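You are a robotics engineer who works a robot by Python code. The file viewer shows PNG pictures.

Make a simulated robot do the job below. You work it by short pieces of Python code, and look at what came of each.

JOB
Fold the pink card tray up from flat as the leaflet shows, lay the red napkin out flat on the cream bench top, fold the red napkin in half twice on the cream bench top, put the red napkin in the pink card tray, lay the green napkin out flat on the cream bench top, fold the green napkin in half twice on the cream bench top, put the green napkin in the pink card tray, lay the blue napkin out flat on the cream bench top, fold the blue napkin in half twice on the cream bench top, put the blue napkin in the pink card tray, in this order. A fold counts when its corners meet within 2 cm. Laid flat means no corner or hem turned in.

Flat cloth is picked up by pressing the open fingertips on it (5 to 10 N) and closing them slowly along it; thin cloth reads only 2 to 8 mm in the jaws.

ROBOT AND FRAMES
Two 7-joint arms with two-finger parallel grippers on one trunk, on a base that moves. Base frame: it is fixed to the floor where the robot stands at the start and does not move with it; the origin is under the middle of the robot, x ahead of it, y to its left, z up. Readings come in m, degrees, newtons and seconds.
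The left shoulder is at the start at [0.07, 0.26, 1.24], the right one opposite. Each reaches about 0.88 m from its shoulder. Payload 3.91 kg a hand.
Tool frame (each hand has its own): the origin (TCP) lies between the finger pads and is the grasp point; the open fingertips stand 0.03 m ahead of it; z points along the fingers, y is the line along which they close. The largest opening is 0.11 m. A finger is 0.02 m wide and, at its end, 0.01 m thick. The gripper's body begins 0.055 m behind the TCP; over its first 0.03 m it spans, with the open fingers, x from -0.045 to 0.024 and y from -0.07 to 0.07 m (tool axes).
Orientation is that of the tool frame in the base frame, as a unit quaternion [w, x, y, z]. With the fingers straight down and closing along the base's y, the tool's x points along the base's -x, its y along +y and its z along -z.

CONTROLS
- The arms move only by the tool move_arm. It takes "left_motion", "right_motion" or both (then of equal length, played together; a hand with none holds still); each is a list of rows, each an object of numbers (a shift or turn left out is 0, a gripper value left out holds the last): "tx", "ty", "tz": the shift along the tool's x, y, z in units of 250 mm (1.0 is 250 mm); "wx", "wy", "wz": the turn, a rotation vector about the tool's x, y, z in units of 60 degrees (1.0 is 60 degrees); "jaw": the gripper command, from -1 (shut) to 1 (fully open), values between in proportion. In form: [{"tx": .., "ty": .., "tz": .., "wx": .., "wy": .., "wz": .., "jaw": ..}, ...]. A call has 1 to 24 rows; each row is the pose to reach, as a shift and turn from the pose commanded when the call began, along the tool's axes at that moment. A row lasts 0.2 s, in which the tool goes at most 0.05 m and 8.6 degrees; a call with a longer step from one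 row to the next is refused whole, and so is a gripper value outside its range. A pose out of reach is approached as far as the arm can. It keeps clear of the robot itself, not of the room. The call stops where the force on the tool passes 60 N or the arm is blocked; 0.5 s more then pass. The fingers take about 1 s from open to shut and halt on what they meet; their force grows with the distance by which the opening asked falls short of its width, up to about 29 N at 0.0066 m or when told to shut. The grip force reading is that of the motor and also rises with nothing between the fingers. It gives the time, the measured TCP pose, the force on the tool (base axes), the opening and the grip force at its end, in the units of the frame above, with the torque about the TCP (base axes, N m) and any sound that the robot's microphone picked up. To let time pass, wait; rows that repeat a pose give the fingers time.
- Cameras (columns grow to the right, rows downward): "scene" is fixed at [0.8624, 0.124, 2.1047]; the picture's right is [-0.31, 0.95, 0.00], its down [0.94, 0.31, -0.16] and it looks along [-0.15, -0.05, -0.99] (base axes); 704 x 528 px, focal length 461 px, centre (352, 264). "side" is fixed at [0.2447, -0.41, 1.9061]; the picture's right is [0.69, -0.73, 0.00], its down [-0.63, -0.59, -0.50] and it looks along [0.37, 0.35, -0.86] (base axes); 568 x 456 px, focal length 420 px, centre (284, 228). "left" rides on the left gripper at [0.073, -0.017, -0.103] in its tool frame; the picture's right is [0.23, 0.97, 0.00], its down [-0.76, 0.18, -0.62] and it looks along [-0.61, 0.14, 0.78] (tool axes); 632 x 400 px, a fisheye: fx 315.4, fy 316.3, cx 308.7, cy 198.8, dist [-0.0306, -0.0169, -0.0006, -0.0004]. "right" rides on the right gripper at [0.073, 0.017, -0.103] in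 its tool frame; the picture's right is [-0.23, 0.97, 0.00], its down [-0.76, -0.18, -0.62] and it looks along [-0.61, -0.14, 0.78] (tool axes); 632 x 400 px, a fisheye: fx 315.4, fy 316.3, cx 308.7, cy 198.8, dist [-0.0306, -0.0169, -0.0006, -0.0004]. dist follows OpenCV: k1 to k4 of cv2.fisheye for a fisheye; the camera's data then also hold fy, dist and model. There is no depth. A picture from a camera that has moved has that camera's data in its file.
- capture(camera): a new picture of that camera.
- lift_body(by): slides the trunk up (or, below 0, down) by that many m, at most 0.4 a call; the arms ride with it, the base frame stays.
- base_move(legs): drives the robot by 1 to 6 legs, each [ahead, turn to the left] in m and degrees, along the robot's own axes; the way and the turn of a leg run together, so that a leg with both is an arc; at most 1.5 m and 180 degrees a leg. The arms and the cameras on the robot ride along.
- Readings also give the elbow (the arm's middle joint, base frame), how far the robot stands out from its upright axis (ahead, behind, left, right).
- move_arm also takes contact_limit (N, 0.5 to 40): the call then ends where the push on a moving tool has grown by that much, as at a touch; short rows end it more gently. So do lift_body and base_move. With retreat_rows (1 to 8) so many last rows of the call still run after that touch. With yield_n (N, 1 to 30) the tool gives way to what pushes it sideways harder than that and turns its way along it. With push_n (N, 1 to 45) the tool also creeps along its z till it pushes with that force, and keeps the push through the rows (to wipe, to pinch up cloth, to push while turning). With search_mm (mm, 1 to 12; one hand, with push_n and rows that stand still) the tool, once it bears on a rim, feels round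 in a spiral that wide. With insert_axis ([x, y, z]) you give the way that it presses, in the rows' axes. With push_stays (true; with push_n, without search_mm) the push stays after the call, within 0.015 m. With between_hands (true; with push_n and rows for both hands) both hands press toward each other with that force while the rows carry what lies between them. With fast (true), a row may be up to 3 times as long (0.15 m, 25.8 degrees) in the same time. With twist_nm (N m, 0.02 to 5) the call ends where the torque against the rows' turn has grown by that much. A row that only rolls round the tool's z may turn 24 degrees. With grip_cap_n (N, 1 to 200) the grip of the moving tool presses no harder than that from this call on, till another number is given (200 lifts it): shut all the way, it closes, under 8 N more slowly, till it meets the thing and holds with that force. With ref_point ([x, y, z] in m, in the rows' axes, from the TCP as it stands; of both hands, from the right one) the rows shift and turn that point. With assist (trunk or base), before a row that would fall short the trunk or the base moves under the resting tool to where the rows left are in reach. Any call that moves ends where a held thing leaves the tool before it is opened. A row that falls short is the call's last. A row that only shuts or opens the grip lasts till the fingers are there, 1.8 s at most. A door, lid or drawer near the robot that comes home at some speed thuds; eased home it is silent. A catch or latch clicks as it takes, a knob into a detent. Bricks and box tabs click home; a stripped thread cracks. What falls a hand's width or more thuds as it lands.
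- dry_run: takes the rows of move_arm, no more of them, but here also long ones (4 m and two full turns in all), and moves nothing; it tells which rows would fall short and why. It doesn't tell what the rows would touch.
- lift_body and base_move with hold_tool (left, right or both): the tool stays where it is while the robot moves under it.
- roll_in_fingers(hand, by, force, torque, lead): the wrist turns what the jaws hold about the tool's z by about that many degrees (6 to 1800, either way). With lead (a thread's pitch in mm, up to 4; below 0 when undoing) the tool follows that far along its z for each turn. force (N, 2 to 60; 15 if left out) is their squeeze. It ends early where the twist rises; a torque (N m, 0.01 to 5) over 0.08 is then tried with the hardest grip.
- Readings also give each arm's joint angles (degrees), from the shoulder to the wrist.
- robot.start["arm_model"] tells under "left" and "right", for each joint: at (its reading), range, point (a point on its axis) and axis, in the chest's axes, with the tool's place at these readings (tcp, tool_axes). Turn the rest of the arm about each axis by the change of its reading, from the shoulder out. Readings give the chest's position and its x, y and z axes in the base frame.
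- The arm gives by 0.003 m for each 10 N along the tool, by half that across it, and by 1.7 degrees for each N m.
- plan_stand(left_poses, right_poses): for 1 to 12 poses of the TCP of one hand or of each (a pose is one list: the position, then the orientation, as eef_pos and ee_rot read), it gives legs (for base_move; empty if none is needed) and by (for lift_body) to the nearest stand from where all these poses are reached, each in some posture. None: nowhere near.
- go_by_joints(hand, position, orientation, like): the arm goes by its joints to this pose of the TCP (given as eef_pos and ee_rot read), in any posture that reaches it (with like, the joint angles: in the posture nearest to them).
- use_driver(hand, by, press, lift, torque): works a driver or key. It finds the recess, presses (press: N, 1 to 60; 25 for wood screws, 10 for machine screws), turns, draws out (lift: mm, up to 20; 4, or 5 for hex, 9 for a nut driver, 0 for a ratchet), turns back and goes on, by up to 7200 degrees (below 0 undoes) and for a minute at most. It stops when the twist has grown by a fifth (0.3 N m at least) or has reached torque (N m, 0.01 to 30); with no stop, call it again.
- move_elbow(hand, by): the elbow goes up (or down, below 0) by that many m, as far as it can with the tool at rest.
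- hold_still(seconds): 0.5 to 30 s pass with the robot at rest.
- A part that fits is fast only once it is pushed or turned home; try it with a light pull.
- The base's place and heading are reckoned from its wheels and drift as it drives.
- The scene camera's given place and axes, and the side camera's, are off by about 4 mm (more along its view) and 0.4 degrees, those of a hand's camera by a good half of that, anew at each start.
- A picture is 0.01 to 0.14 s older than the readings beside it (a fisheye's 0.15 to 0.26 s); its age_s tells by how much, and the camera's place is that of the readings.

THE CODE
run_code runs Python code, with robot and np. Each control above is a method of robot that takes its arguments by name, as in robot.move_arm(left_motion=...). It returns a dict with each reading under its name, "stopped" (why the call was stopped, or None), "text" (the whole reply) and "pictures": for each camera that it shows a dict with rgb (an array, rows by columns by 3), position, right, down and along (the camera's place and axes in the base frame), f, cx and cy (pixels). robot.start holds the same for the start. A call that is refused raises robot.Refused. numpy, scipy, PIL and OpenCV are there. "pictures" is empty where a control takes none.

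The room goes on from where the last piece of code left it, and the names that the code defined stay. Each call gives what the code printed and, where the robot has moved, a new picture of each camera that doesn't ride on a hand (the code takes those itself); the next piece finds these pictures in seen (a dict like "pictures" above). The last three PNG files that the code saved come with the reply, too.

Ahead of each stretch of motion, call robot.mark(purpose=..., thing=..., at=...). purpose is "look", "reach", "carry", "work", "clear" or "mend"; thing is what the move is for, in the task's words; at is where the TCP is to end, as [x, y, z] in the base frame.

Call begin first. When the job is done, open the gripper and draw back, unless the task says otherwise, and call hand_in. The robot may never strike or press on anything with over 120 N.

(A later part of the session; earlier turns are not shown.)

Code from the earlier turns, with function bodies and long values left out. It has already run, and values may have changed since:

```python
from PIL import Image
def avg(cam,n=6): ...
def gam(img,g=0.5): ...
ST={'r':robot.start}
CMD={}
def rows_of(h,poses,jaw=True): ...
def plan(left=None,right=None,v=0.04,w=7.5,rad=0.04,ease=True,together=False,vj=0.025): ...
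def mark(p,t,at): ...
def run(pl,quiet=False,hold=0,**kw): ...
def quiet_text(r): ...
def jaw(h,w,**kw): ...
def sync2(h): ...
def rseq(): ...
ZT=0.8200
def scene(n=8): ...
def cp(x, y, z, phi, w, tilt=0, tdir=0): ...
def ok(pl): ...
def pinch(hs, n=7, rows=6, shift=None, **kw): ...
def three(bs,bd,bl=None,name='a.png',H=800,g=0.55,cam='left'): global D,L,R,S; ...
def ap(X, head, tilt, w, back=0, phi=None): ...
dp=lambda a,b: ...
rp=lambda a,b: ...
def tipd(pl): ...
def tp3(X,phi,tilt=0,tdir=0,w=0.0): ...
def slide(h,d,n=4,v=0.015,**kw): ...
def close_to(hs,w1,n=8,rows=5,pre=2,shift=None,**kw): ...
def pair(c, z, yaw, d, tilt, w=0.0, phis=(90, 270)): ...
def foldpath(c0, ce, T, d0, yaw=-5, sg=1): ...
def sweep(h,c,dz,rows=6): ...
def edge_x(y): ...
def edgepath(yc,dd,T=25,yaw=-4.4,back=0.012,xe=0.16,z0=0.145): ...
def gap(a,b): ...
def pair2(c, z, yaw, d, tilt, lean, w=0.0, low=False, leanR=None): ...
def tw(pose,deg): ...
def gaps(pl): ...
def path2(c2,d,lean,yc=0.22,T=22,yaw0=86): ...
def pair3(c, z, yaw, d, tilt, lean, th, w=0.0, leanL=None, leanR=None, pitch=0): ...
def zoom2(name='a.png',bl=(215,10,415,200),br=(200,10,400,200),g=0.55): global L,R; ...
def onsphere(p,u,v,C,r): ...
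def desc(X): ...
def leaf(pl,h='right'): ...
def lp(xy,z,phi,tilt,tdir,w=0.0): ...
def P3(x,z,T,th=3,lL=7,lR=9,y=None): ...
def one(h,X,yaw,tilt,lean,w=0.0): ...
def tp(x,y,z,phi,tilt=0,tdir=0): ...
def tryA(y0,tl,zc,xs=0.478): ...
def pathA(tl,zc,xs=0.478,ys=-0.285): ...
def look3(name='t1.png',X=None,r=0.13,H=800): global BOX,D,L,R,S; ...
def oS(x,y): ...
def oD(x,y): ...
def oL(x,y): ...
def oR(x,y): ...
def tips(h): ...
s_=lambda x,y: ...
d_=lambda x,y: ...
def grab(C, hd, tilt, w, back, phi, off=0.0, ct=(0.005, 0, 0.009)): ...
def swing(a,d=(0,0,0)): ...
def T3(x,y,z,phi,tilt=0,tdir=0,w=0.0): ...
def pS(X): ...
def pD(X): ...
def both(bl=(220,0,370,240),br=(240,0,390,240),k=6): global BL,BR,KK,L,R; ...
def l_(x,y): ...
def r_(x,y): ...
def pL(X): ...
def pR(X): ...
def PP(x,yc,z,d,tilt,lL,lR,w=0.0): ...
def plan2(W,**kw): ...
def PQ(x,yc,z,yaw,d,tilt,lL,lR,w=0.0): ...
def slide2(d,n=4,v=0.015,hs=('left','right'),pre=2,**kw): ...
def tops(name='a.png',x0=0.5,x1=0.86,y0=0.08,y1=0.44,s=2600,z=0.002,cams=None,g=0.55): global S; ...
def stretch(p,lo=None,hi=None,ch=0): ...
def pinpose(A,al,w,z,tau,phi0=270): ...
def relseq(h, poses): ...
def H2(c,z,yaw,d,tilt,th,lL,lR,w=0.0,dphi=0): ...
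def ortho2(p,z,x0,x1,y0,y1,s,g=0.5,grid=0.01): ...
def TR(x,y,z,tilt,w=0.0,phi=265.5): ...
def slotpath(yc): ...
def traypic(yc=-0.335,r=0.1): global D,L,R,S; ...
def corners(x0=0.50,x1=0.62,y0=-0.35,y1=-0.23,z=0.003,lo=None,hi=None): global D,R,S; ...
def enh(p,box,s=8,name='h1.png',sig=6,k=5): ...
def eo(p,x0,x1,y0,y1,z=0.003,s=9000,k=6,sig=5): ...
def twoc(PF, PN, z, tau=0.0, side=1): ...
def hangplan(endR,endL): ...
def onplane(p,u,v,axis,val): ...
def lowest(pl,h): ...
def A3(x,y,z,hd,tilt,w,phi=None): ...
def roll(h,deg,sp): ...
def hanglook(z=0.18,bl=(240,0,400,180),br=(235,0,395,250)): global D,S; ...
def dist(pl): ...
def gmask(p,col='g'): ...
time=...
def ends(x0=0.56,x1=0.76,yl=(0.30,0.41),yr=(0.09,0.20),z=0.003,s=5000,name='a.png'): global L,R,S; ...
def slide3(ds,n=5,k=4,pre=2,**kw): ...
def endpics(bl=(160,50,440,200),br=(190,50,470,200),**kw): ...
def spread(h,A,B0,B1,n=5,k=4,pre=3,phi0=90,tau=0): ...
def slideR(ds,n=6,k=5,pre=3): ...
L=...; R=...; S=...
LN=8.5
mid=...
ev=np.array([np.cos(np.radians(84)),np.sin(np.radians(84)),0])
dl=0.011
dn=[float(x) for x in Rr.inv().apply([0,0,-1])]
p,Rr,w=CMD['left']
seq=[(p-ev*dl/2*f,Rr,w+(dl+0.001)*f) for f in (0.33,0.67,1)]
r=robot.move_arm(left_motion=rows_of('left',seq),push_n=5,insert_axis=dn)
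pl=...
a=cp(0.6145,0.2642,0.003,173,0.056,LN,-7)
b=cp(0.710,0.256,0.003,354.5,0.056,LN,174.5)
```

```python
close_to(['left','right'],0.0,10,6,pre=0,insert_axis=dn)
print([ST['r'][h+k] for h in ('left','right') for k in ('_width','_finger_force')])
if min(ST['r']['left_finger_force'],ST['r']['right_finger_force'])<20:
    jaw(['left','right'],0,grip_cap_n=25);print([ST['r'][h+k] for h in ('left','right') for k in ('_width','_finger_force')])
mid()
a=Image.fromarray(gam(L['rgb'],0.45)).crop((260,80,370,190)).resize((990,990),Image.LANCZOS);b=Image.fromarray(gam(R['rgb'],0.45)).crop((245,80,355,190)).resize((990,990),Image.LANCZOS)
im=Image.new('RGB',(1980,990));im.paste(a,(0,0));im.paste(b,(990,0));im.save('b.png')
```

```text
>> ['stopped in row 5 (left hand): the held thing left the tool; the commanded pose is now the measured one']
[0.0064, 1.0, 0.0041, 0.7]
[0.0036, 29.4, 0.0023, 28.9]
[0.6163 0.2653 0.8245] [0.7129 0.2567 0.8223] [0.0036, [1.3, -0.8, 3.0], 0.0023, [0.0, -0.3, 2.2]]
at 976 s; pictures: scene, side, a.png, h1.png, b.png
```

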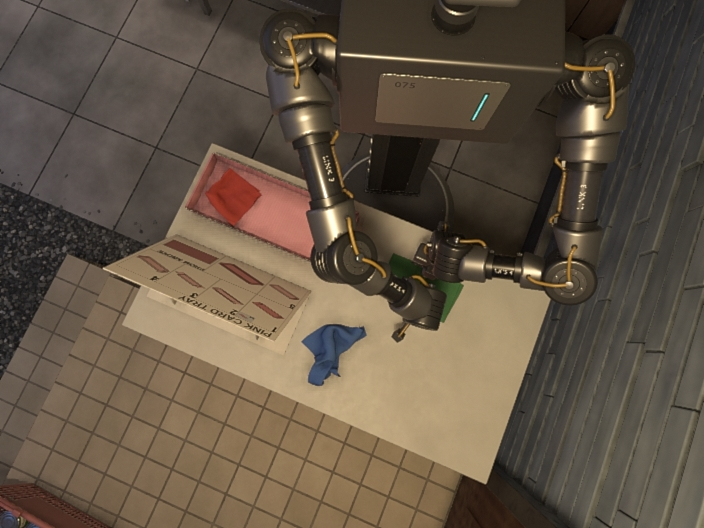

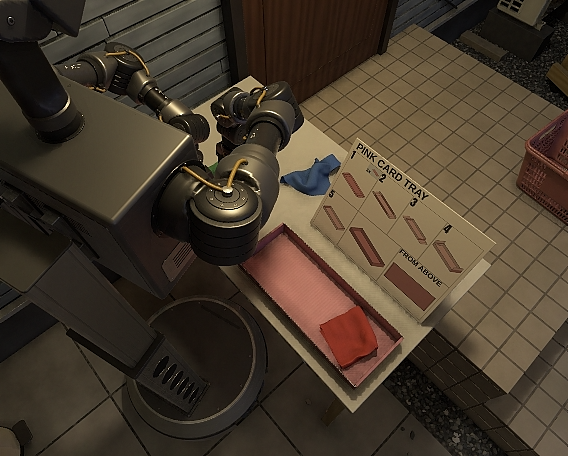

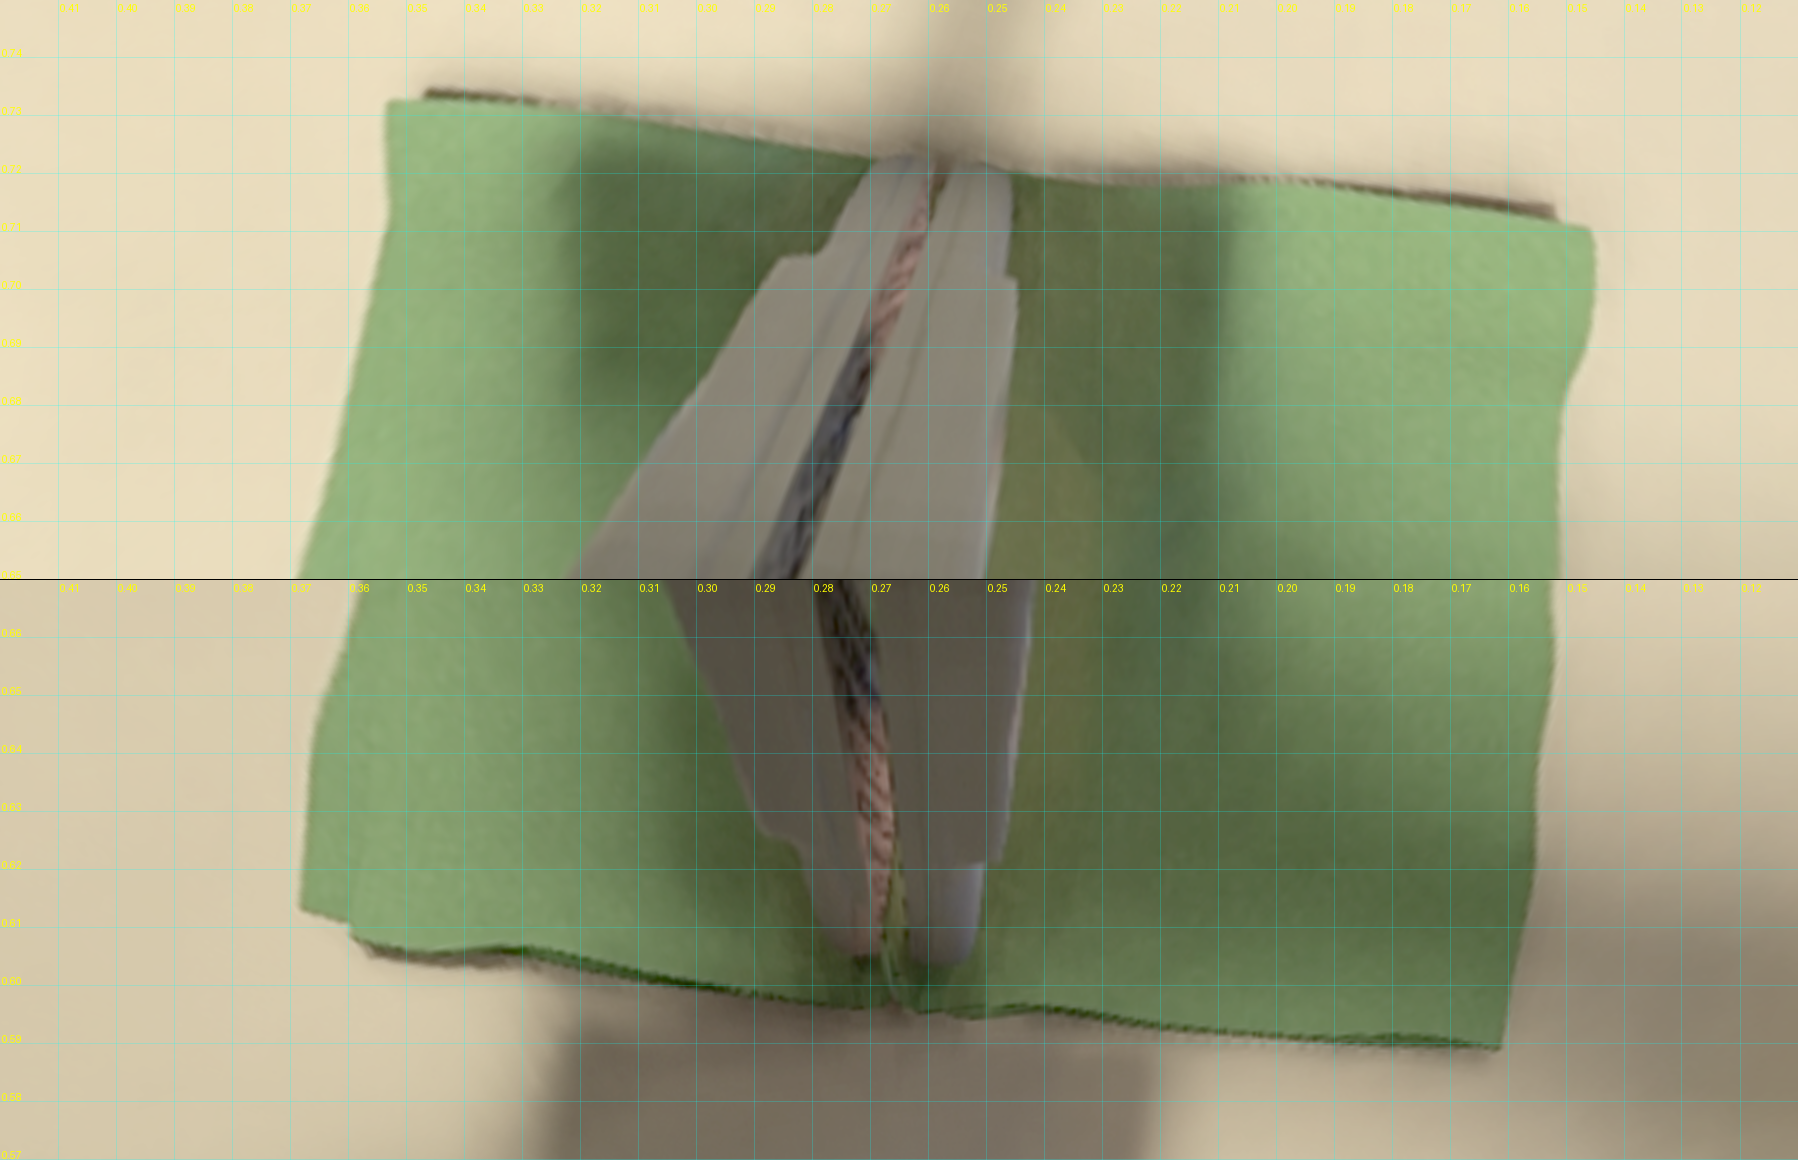

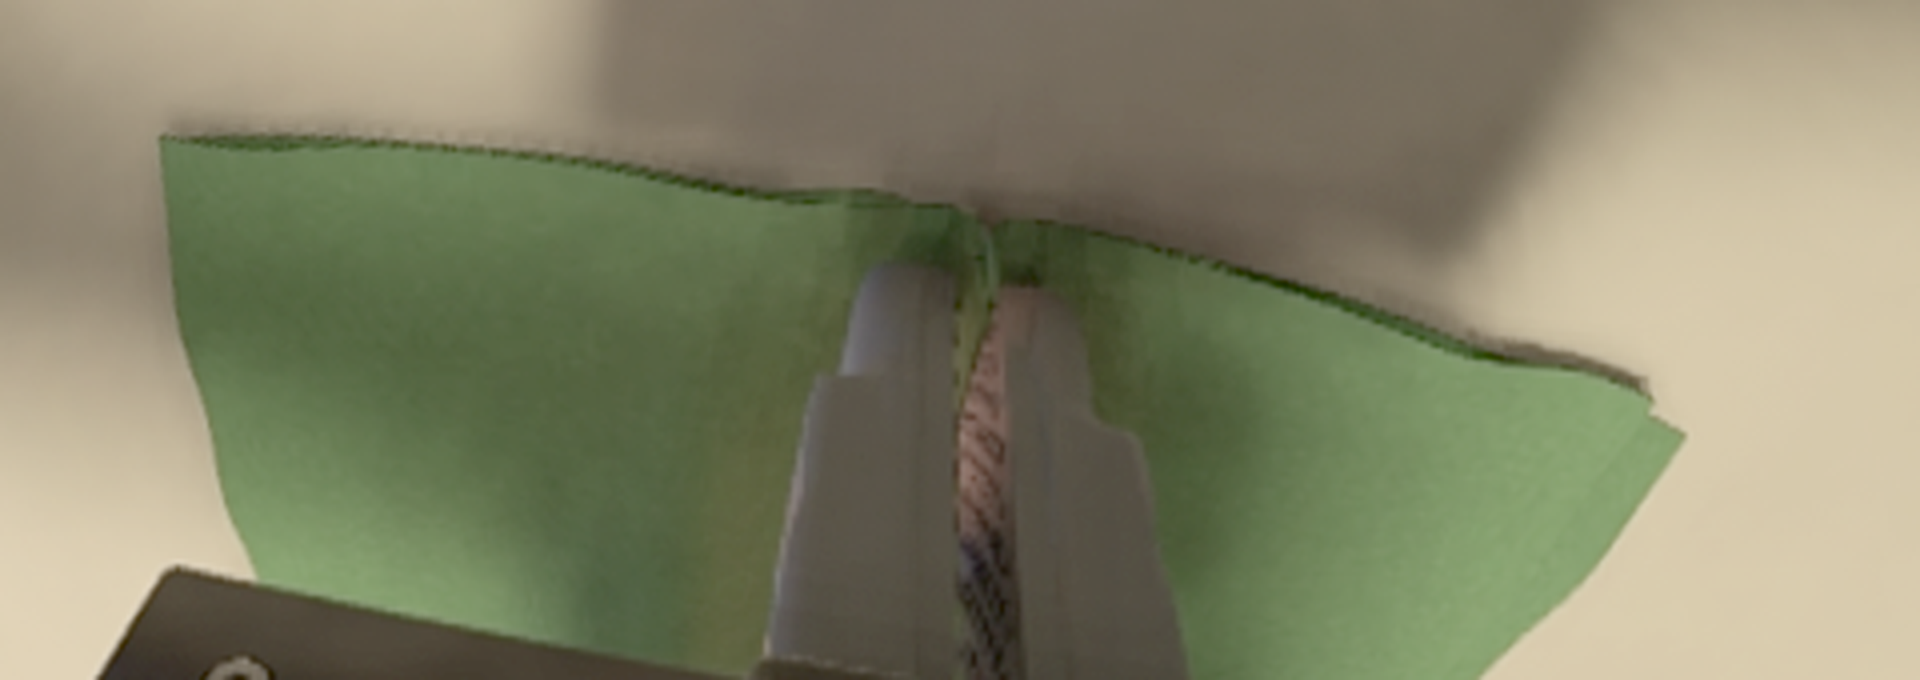

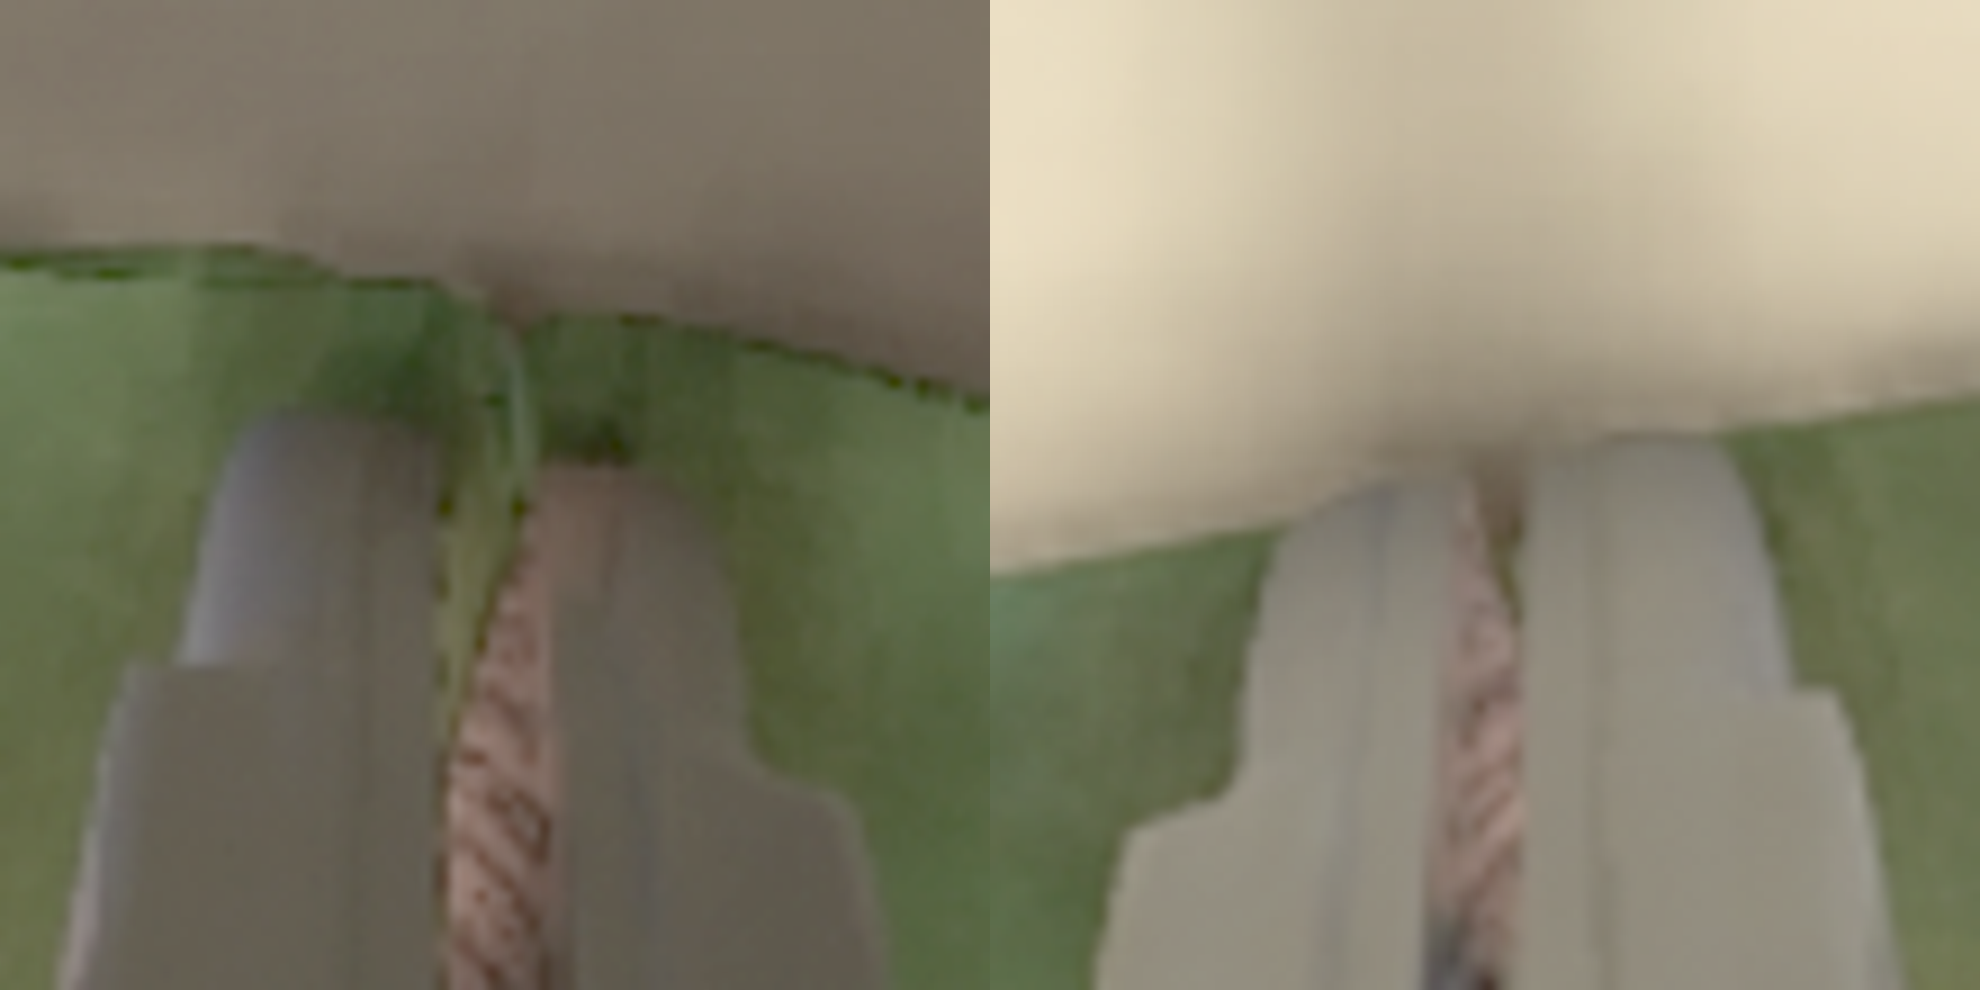

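```python
sync2('left');sync2('right')
tl=tips('left');tr=tips('right');c0=((tl+tr)/2)[:2];d2=float(np.linalg.norm((tl-tr)[:2]));print(c0,d2)
yc=0.262;ex=edge_x(yc);lL=lR=8.5
W=[H2(c0,0.05,84,d2,0,0,lL,lR,dphi=-2),H2(c0+[-0.002,0.002],0.105,72,d2,0,0,lL,lR,dphi=-1),H2((0.645,0.262),0.125,45,d2,-2,0,lL,lR),H2((0.60,0.262),0.125,12,d2,-8,0,lL,lR),H2((0.54,yc),0.122,-4.4,d2,-18,0,lL,lR),H2((ex-0.055,yc),0.115,-4.4,d2,-30,0,lL,lR)]
pl=plan2(W,v=0.03,w=6.5);print(gaps(pl),len(pl['left']),dist(pl).min(),dist(pl).max())
if ok(pl) and gaps(pl)>=0.02:
    mark('work','fold the green napkin in half again',W[-1][0][0]);run(pl,grip_cap_n=200)
    time.sleep(1.2)
    both((200,20,440,240),(180,20,420,240),4)
    look3('t1.png',np.array([ex-0.05,yc,ZT+0.06]),0.13,640)
```

```text
[0.6646 0.261 ] 0.09700598760829188
0.029 21 0.093 0.097
t 980.6 stopped None {}
left [0.4647 0.3115 0.9596] z [-0.506 -0.108 -0.856] phi 89.9 F [-0.8, -1.0, -0.4] w 0.0033 g 29.1 
    q [74.7, 21.1, -114.2, 125.9, -67.3, 1.8, 86.7] el [0.6044, 0.5629, 1.2624]
right [0.4552 0.208  0.9612] z [-0.477  0.185 -0.859] phi -98.8 F [-0.2, 0.7, -0.7] w 0.0023 g 29.2 
    q [61.3, 0.4, -100.2, 115.4, -66.1, -13.5, 128.2] el [0.7273, -0.0256, 1.182]
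at 982 s; pictures: scene, side, t1.png, h1.png
```

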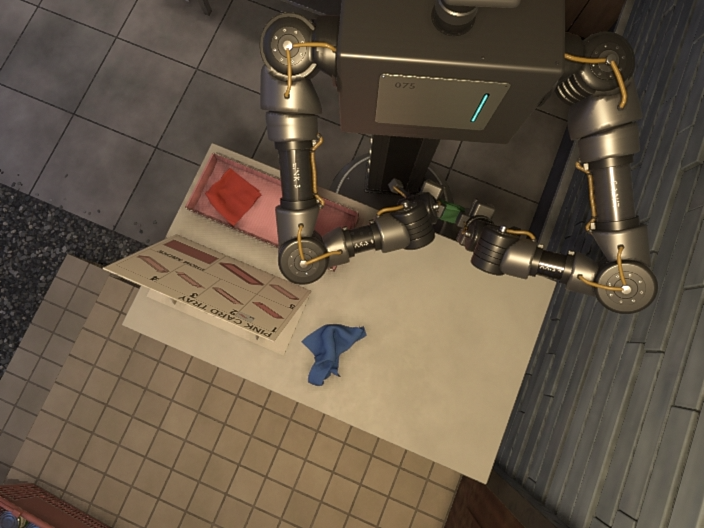

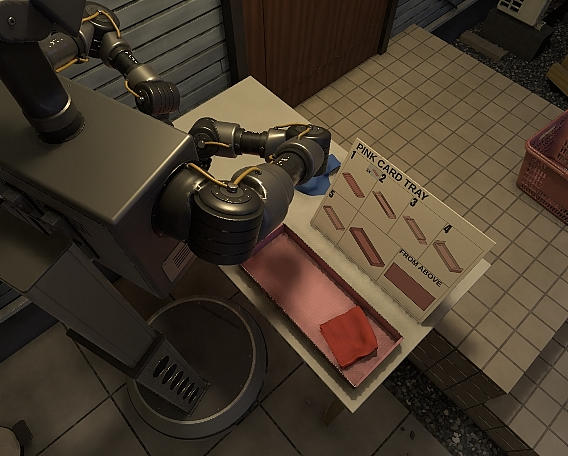

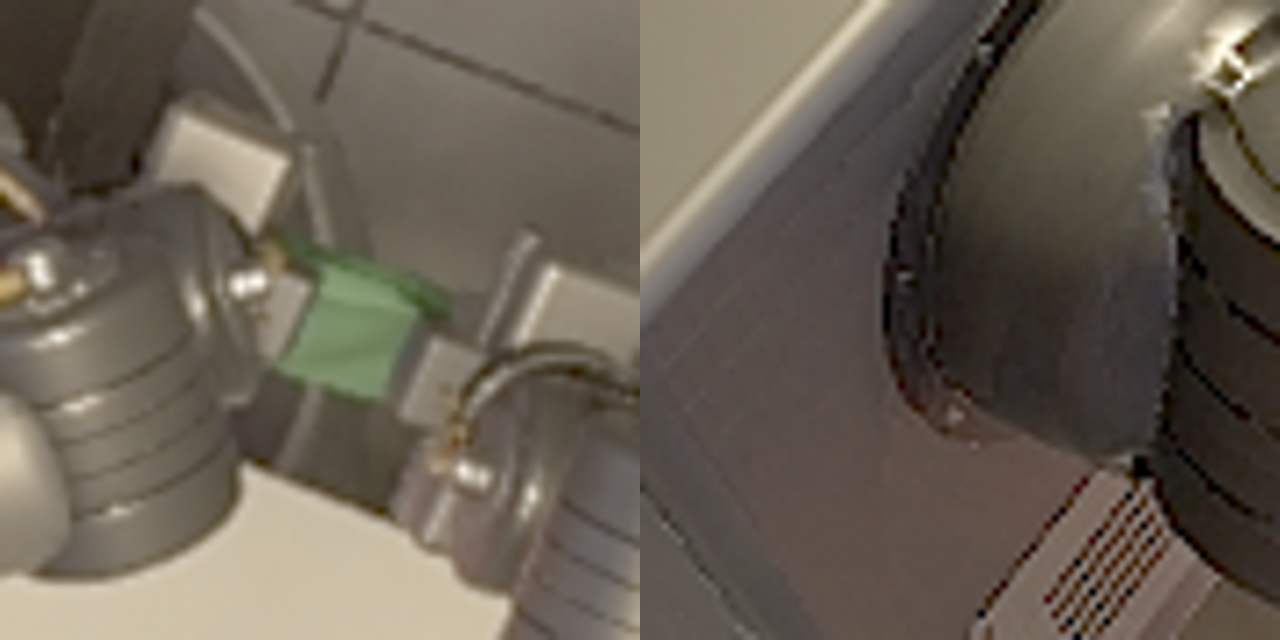

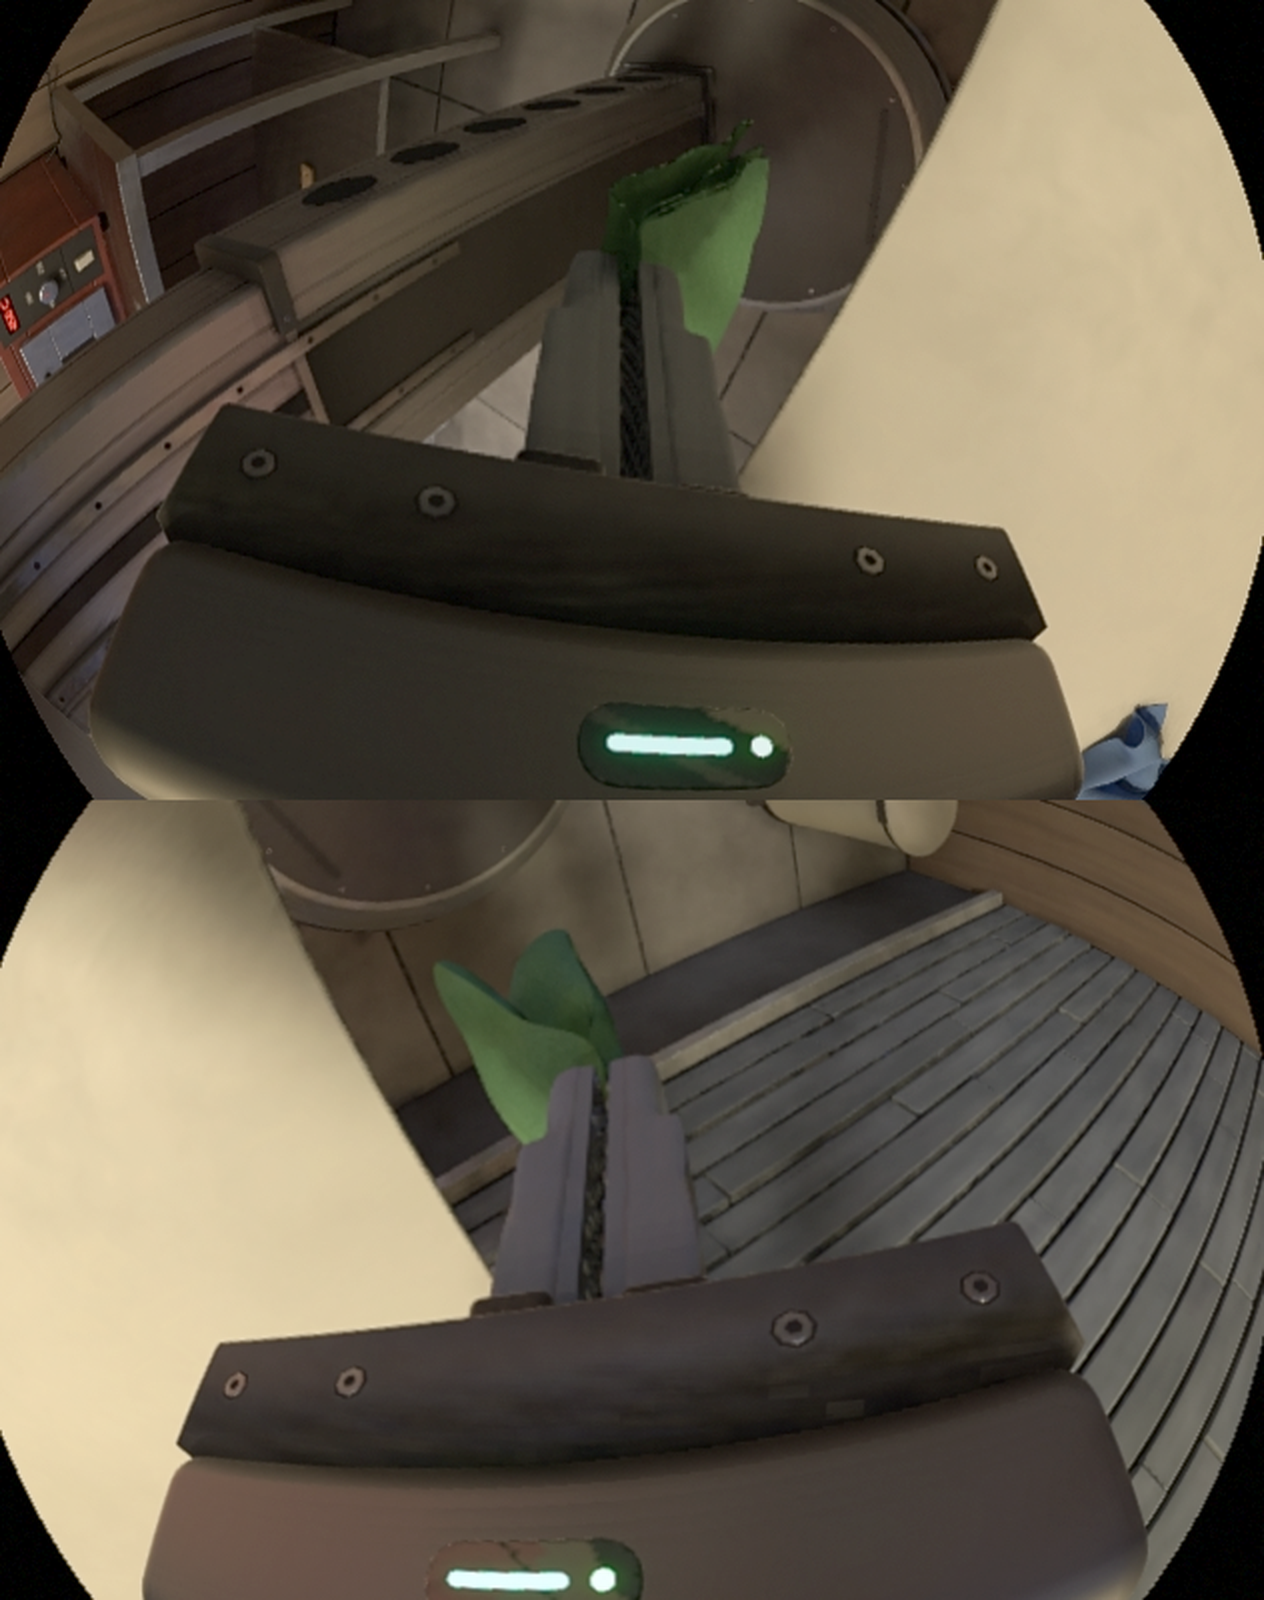

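```python
d3=d2+0.001
W2=[H2((ex-0.05,yc),0.047,-4.4,d3,-30,0,lL,lR),H2((ex+0.02,yc-0.003),0.030,-4.4,d3,-20,0,lL,lR),H2((ex+0.09,yc-0.008),0.02,-4.4,d3,-6,0,lL,lR),H2((ex+0.165,yc-0.013),0.015,-4.4,d3,6,0,lL,lR)]
pl=plan2(W2,v=0.025,w=5,rad=0.02);print(gaps(pl))
if ok(pl) and gaps(pl)>=0.02:
    mark('work','fold the green napkin in half again',W2[-1][0][0]);run(pl)
L=avg('left',16);R=avg('right',10)
Image.fromarray(gam(L['rgb'],0.42)).crop((120,50,340,220)).resize((1540,1190),Image.LANCZOS).save('h1.png')
Image.fromarray(gam(R['rgb'],0.5)).crop((280,70,500,220)).resize((1540,1050),Image.LANCZOS).save('b.png')
ims=[ortho2(L,0.003,0.54,0.69,0.26,0.34,7000,0.45,0.01),ortho2(R,0.003,0.54,0.69,0.16,0.24,7000,0.5,0.01)]
im=Image.new('RGB',(sum(i.width for i in ims),ims[0].height))
for k,i in enumerate(ims): im.paste(i,(k*ims[0].width,0))
im.save('a.png')
```

```text
0.033
t 984.9 stopped None {}
left [0.668  0.3018 0.8633] z [ 0.089 -0.159 -0.983] phi 84.9 F [0.0, -0.9, 1.3] w 0.0034 g 28.9 
    q [70.8, 18.7, -116.1, 99.6, -49.3, -23.8, 56.3] el [0.6012, 0.547, 1.2356]
right [0.659  0.1957 0.8656] z [ 0.114  0.14  -0.984] phi -93.3 F [0.6, 2.2, 0.2] w 0.0023 g 29.1 
    q [66.3, 2.1, -112.1, 95.5, -62.3, -34.3, 107.0] el [0.7421, -0.0342, 1.2093]
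at 985 s; pictures: scene, side, h1.png, b.png, a.png
```

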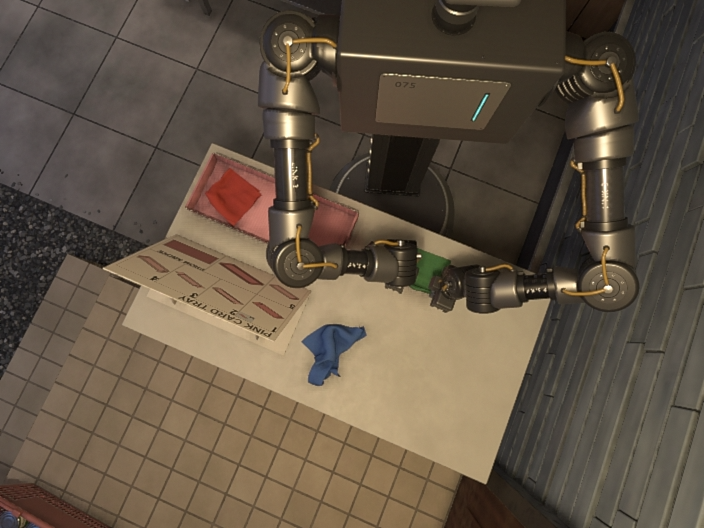

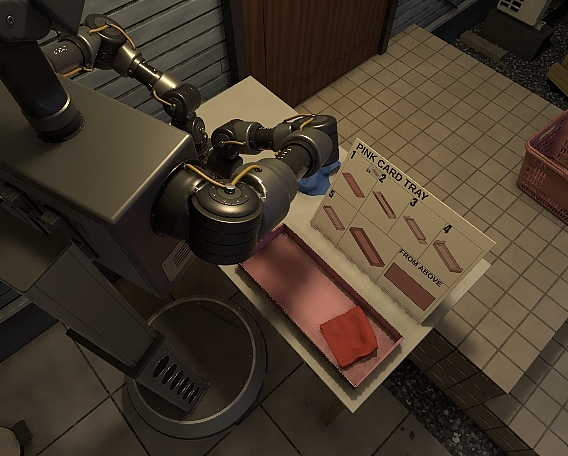

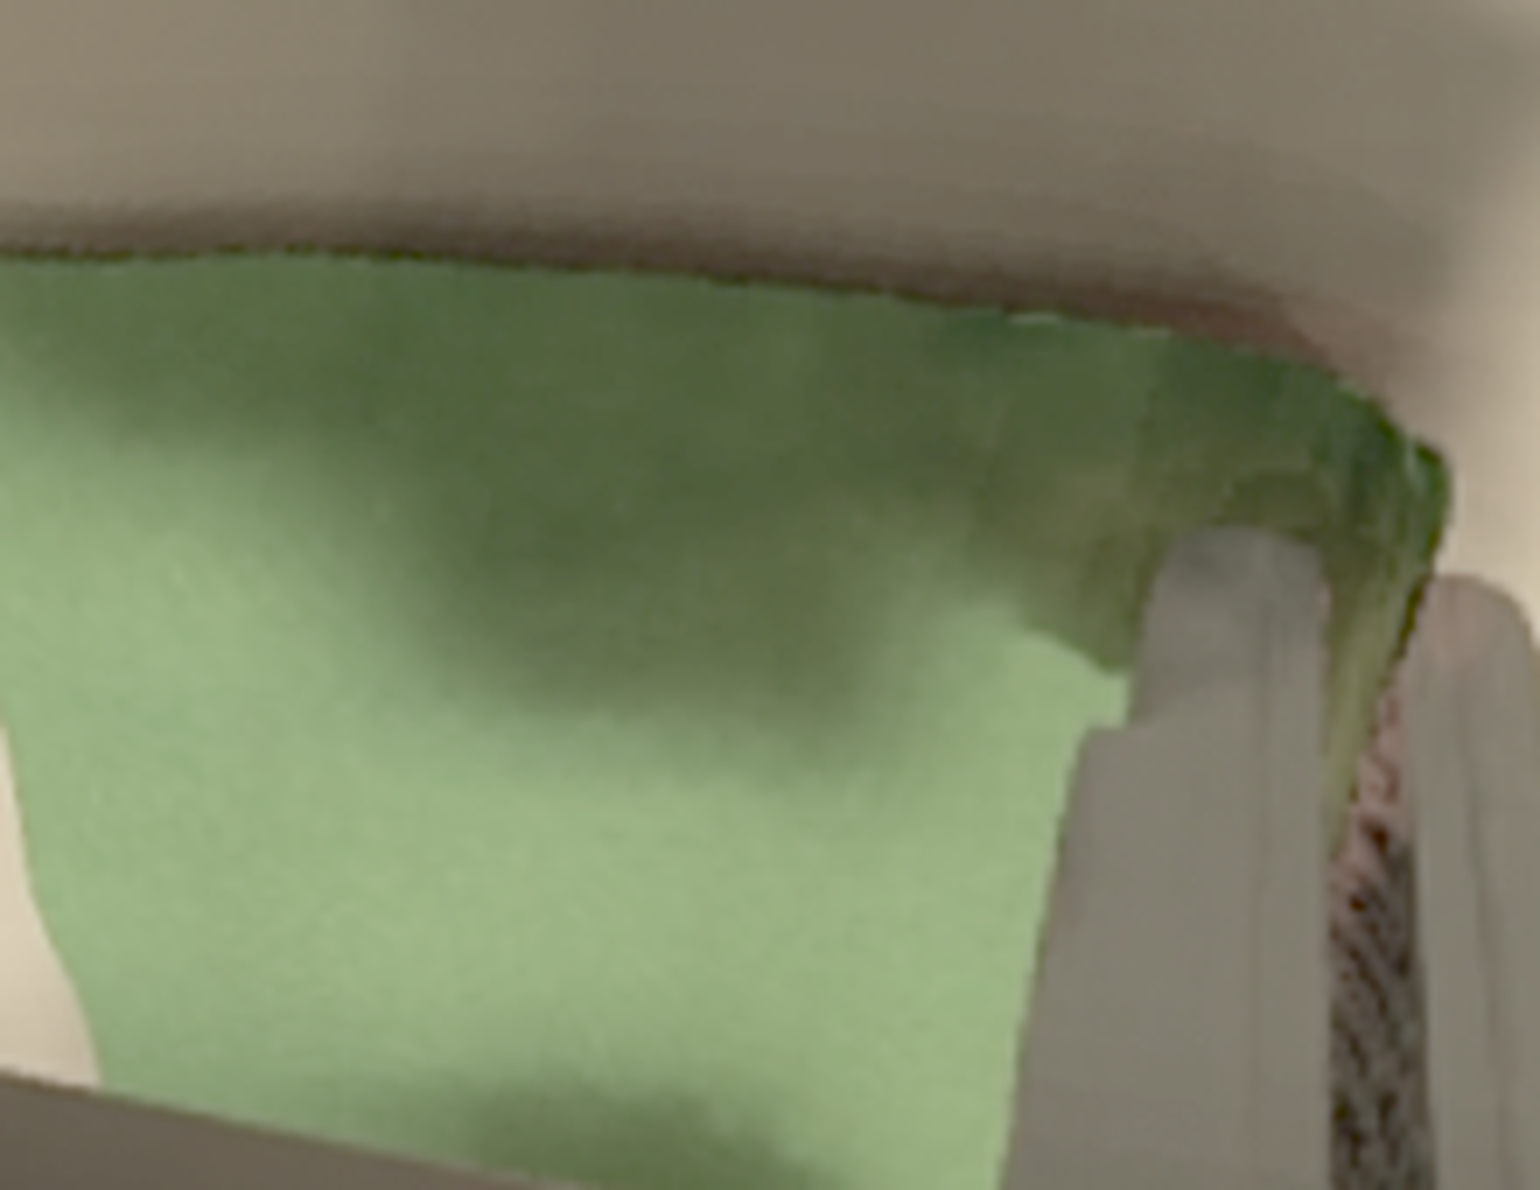

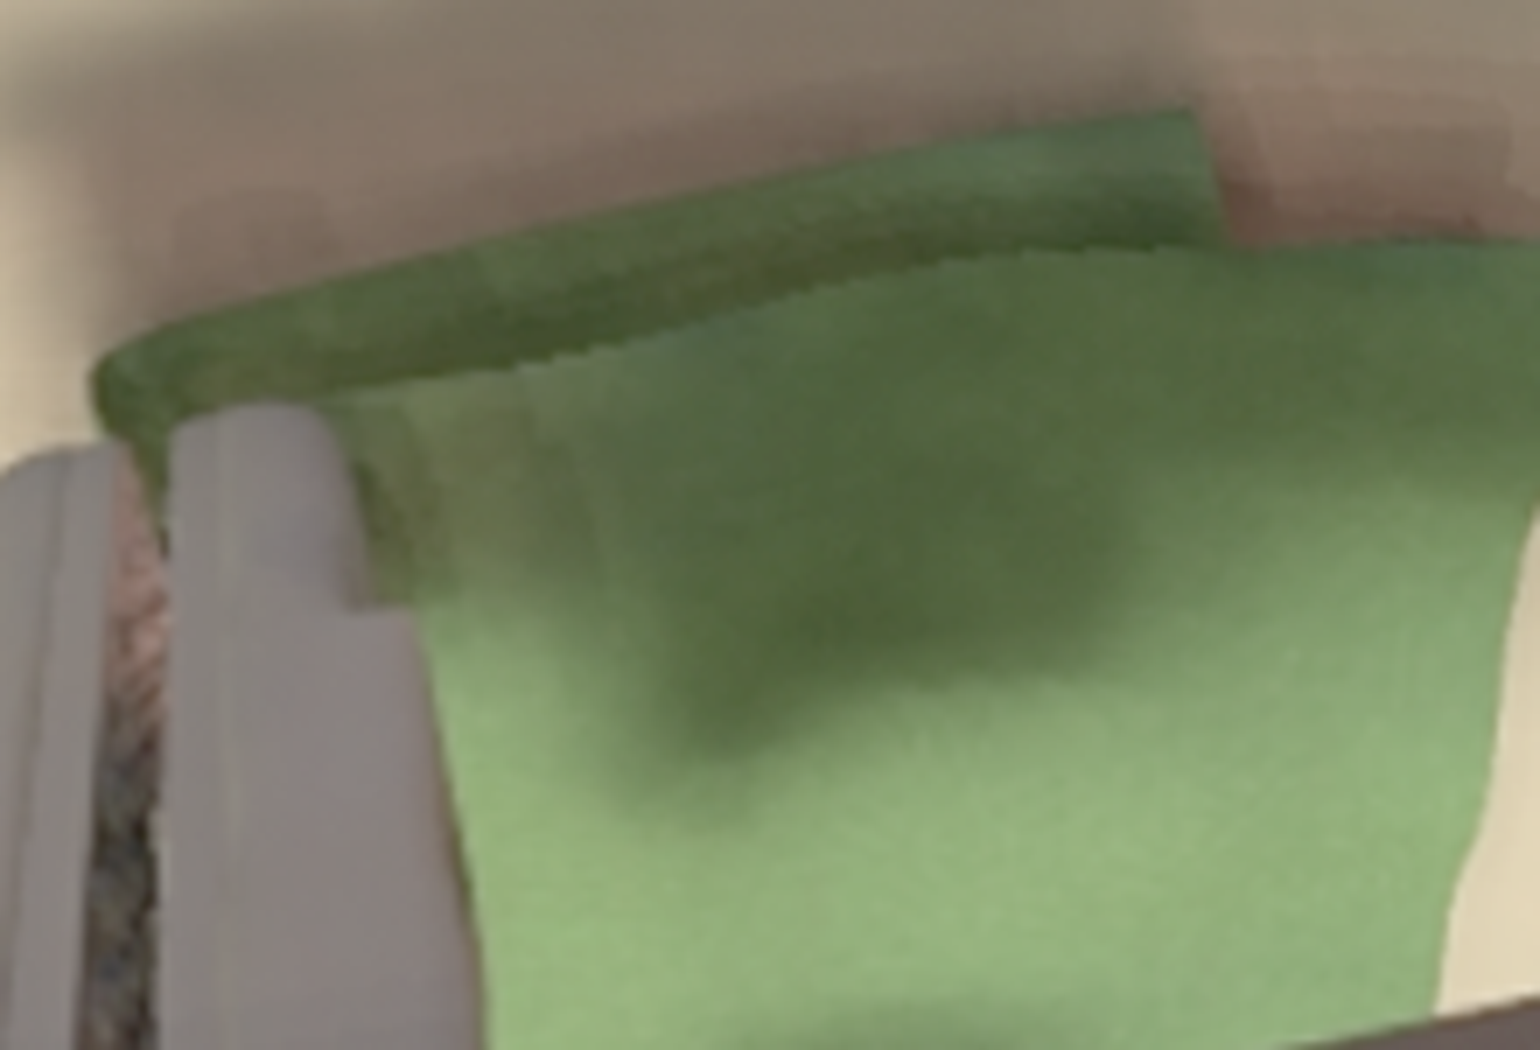

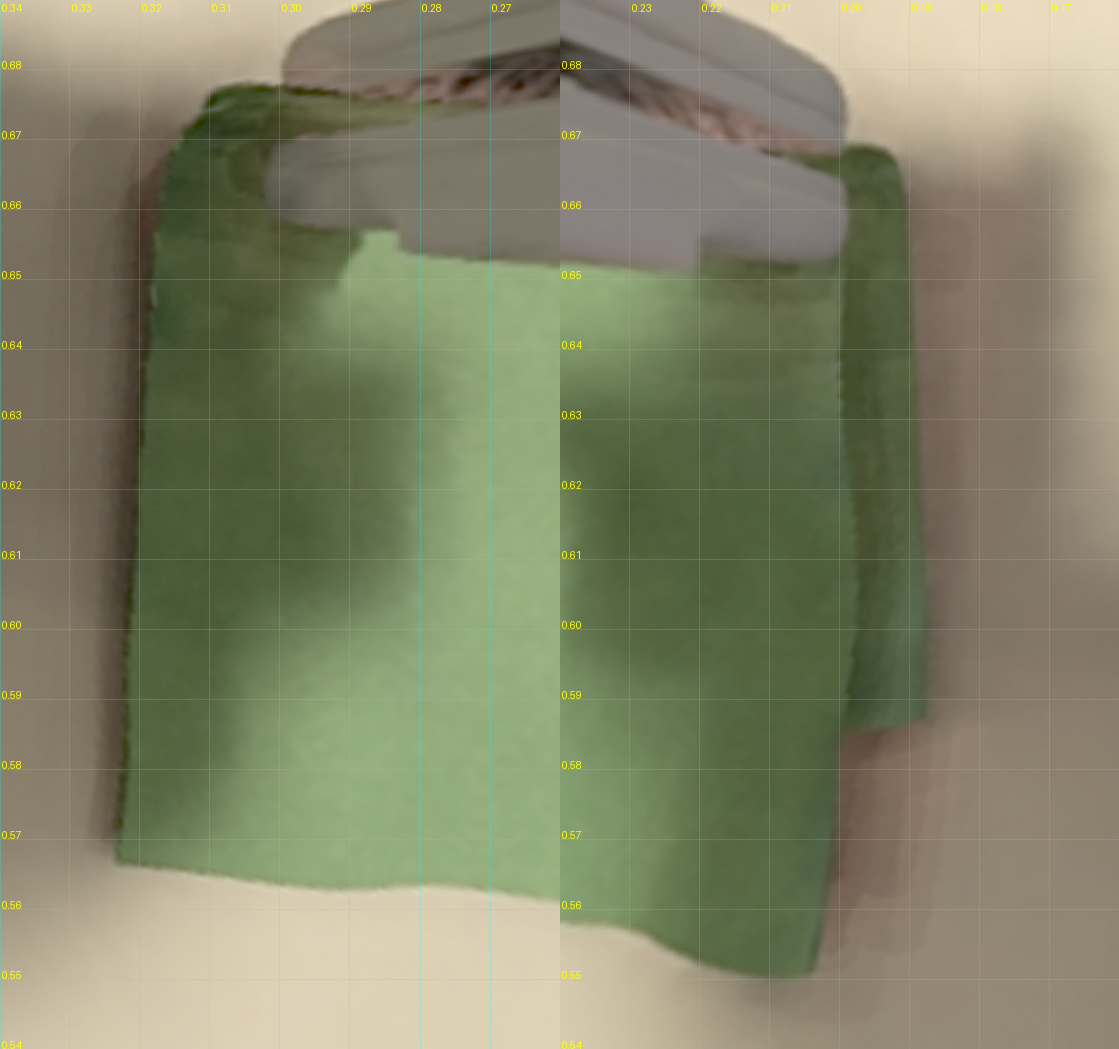

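```python
c=np.array([ex+0.165,yc-0.013])
W=[H2(c+[0.006,0],0.015,-4.4,d3,6,0,lL,lR,0.026),H2(c+[0.04,-0.003],0.018,-4.4,d3,6,0,lL,lR,0.03),H2(c+[0.036,-0.003],0.055,-4.4,0.125,4,0,6,6,0.04),(cp(0.63,0.345,0.075,86,0.05),cp(0.625,0.175,0.06,266,0.05))]
pl=plan2(W,v=0.025,w=5,rad=0.015,vj=0.012);print(gaps(pl))
if ok(pl):
    mark('clear','green napkin',W[-1][0][0]);run(pl)
def stack(x0=0.53,x1=0.72,y0=0.16,y1=0.35,z=0.004,bl=(170,70,420,220),br=(210,50,460,200)):
    global L,R,S
    L=avg('left',14);R=avg('right',12);S=scene(8)
    ims=[ortho2(p,z,x0,x1,y0,y1,960/(y1-y0),0.48,0.01) for p in (L,R)]
    im=Image.new('RGB',(sum(i.width for i in ims),ims[0].height))
    for k,i in enumerate(ims): im.paste(i,(k*ims[0].width,0))
    im.save('a.png')
    a=Image.fromarray(gam(L['rgb'],0.48)).crop(bl);b=Image.fromarray(gam(R['rgb'],0.48)).crop(br)
    a=a.resize((a.width*6,a.height*6),Image.LANCZOS);b=b.resize((b.width*6,b.height*6),Image.LANCZOS)
    im=Image.new('RGB',(max(a.width,b.width),a.height+b.height));im.paste(a,(0,0));im.paste(b,(0,a.height));im.save('h1.png')
    ortho2(S,z,x0,x1,y0,y1,900/(y1-y0),0.55,0.01).save('c.png')
stack()
```

```text
0.034
t 987.4 stopped None {}
left [0.6286 0.3438 0.9255] z [ 0.001 -0.001 -1.   ] phi 86.2 F [0.6, 0.2, -1.1] w 0.0504 g 0.1 
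    q [79.1, 19.7, -116.7, 112.6, -65.1, -20.9, 73.4] el [0.6158, 0.555, 1.2882]
right [0.6239 0.1742 0.9083] z [ 0.003  0.003 -1.   ] phi -93.8 F [0.4, -0.1, -0.4] w 0.0502 g 0.0 
    q [73.7, -2.1, -113.9, 103.2, -70.9, -21.3, 122.4] el [0.7504, -0.0063, 1.2544]
at 987 s; pictures: scene, side, a.png, h1.png, c.png
```

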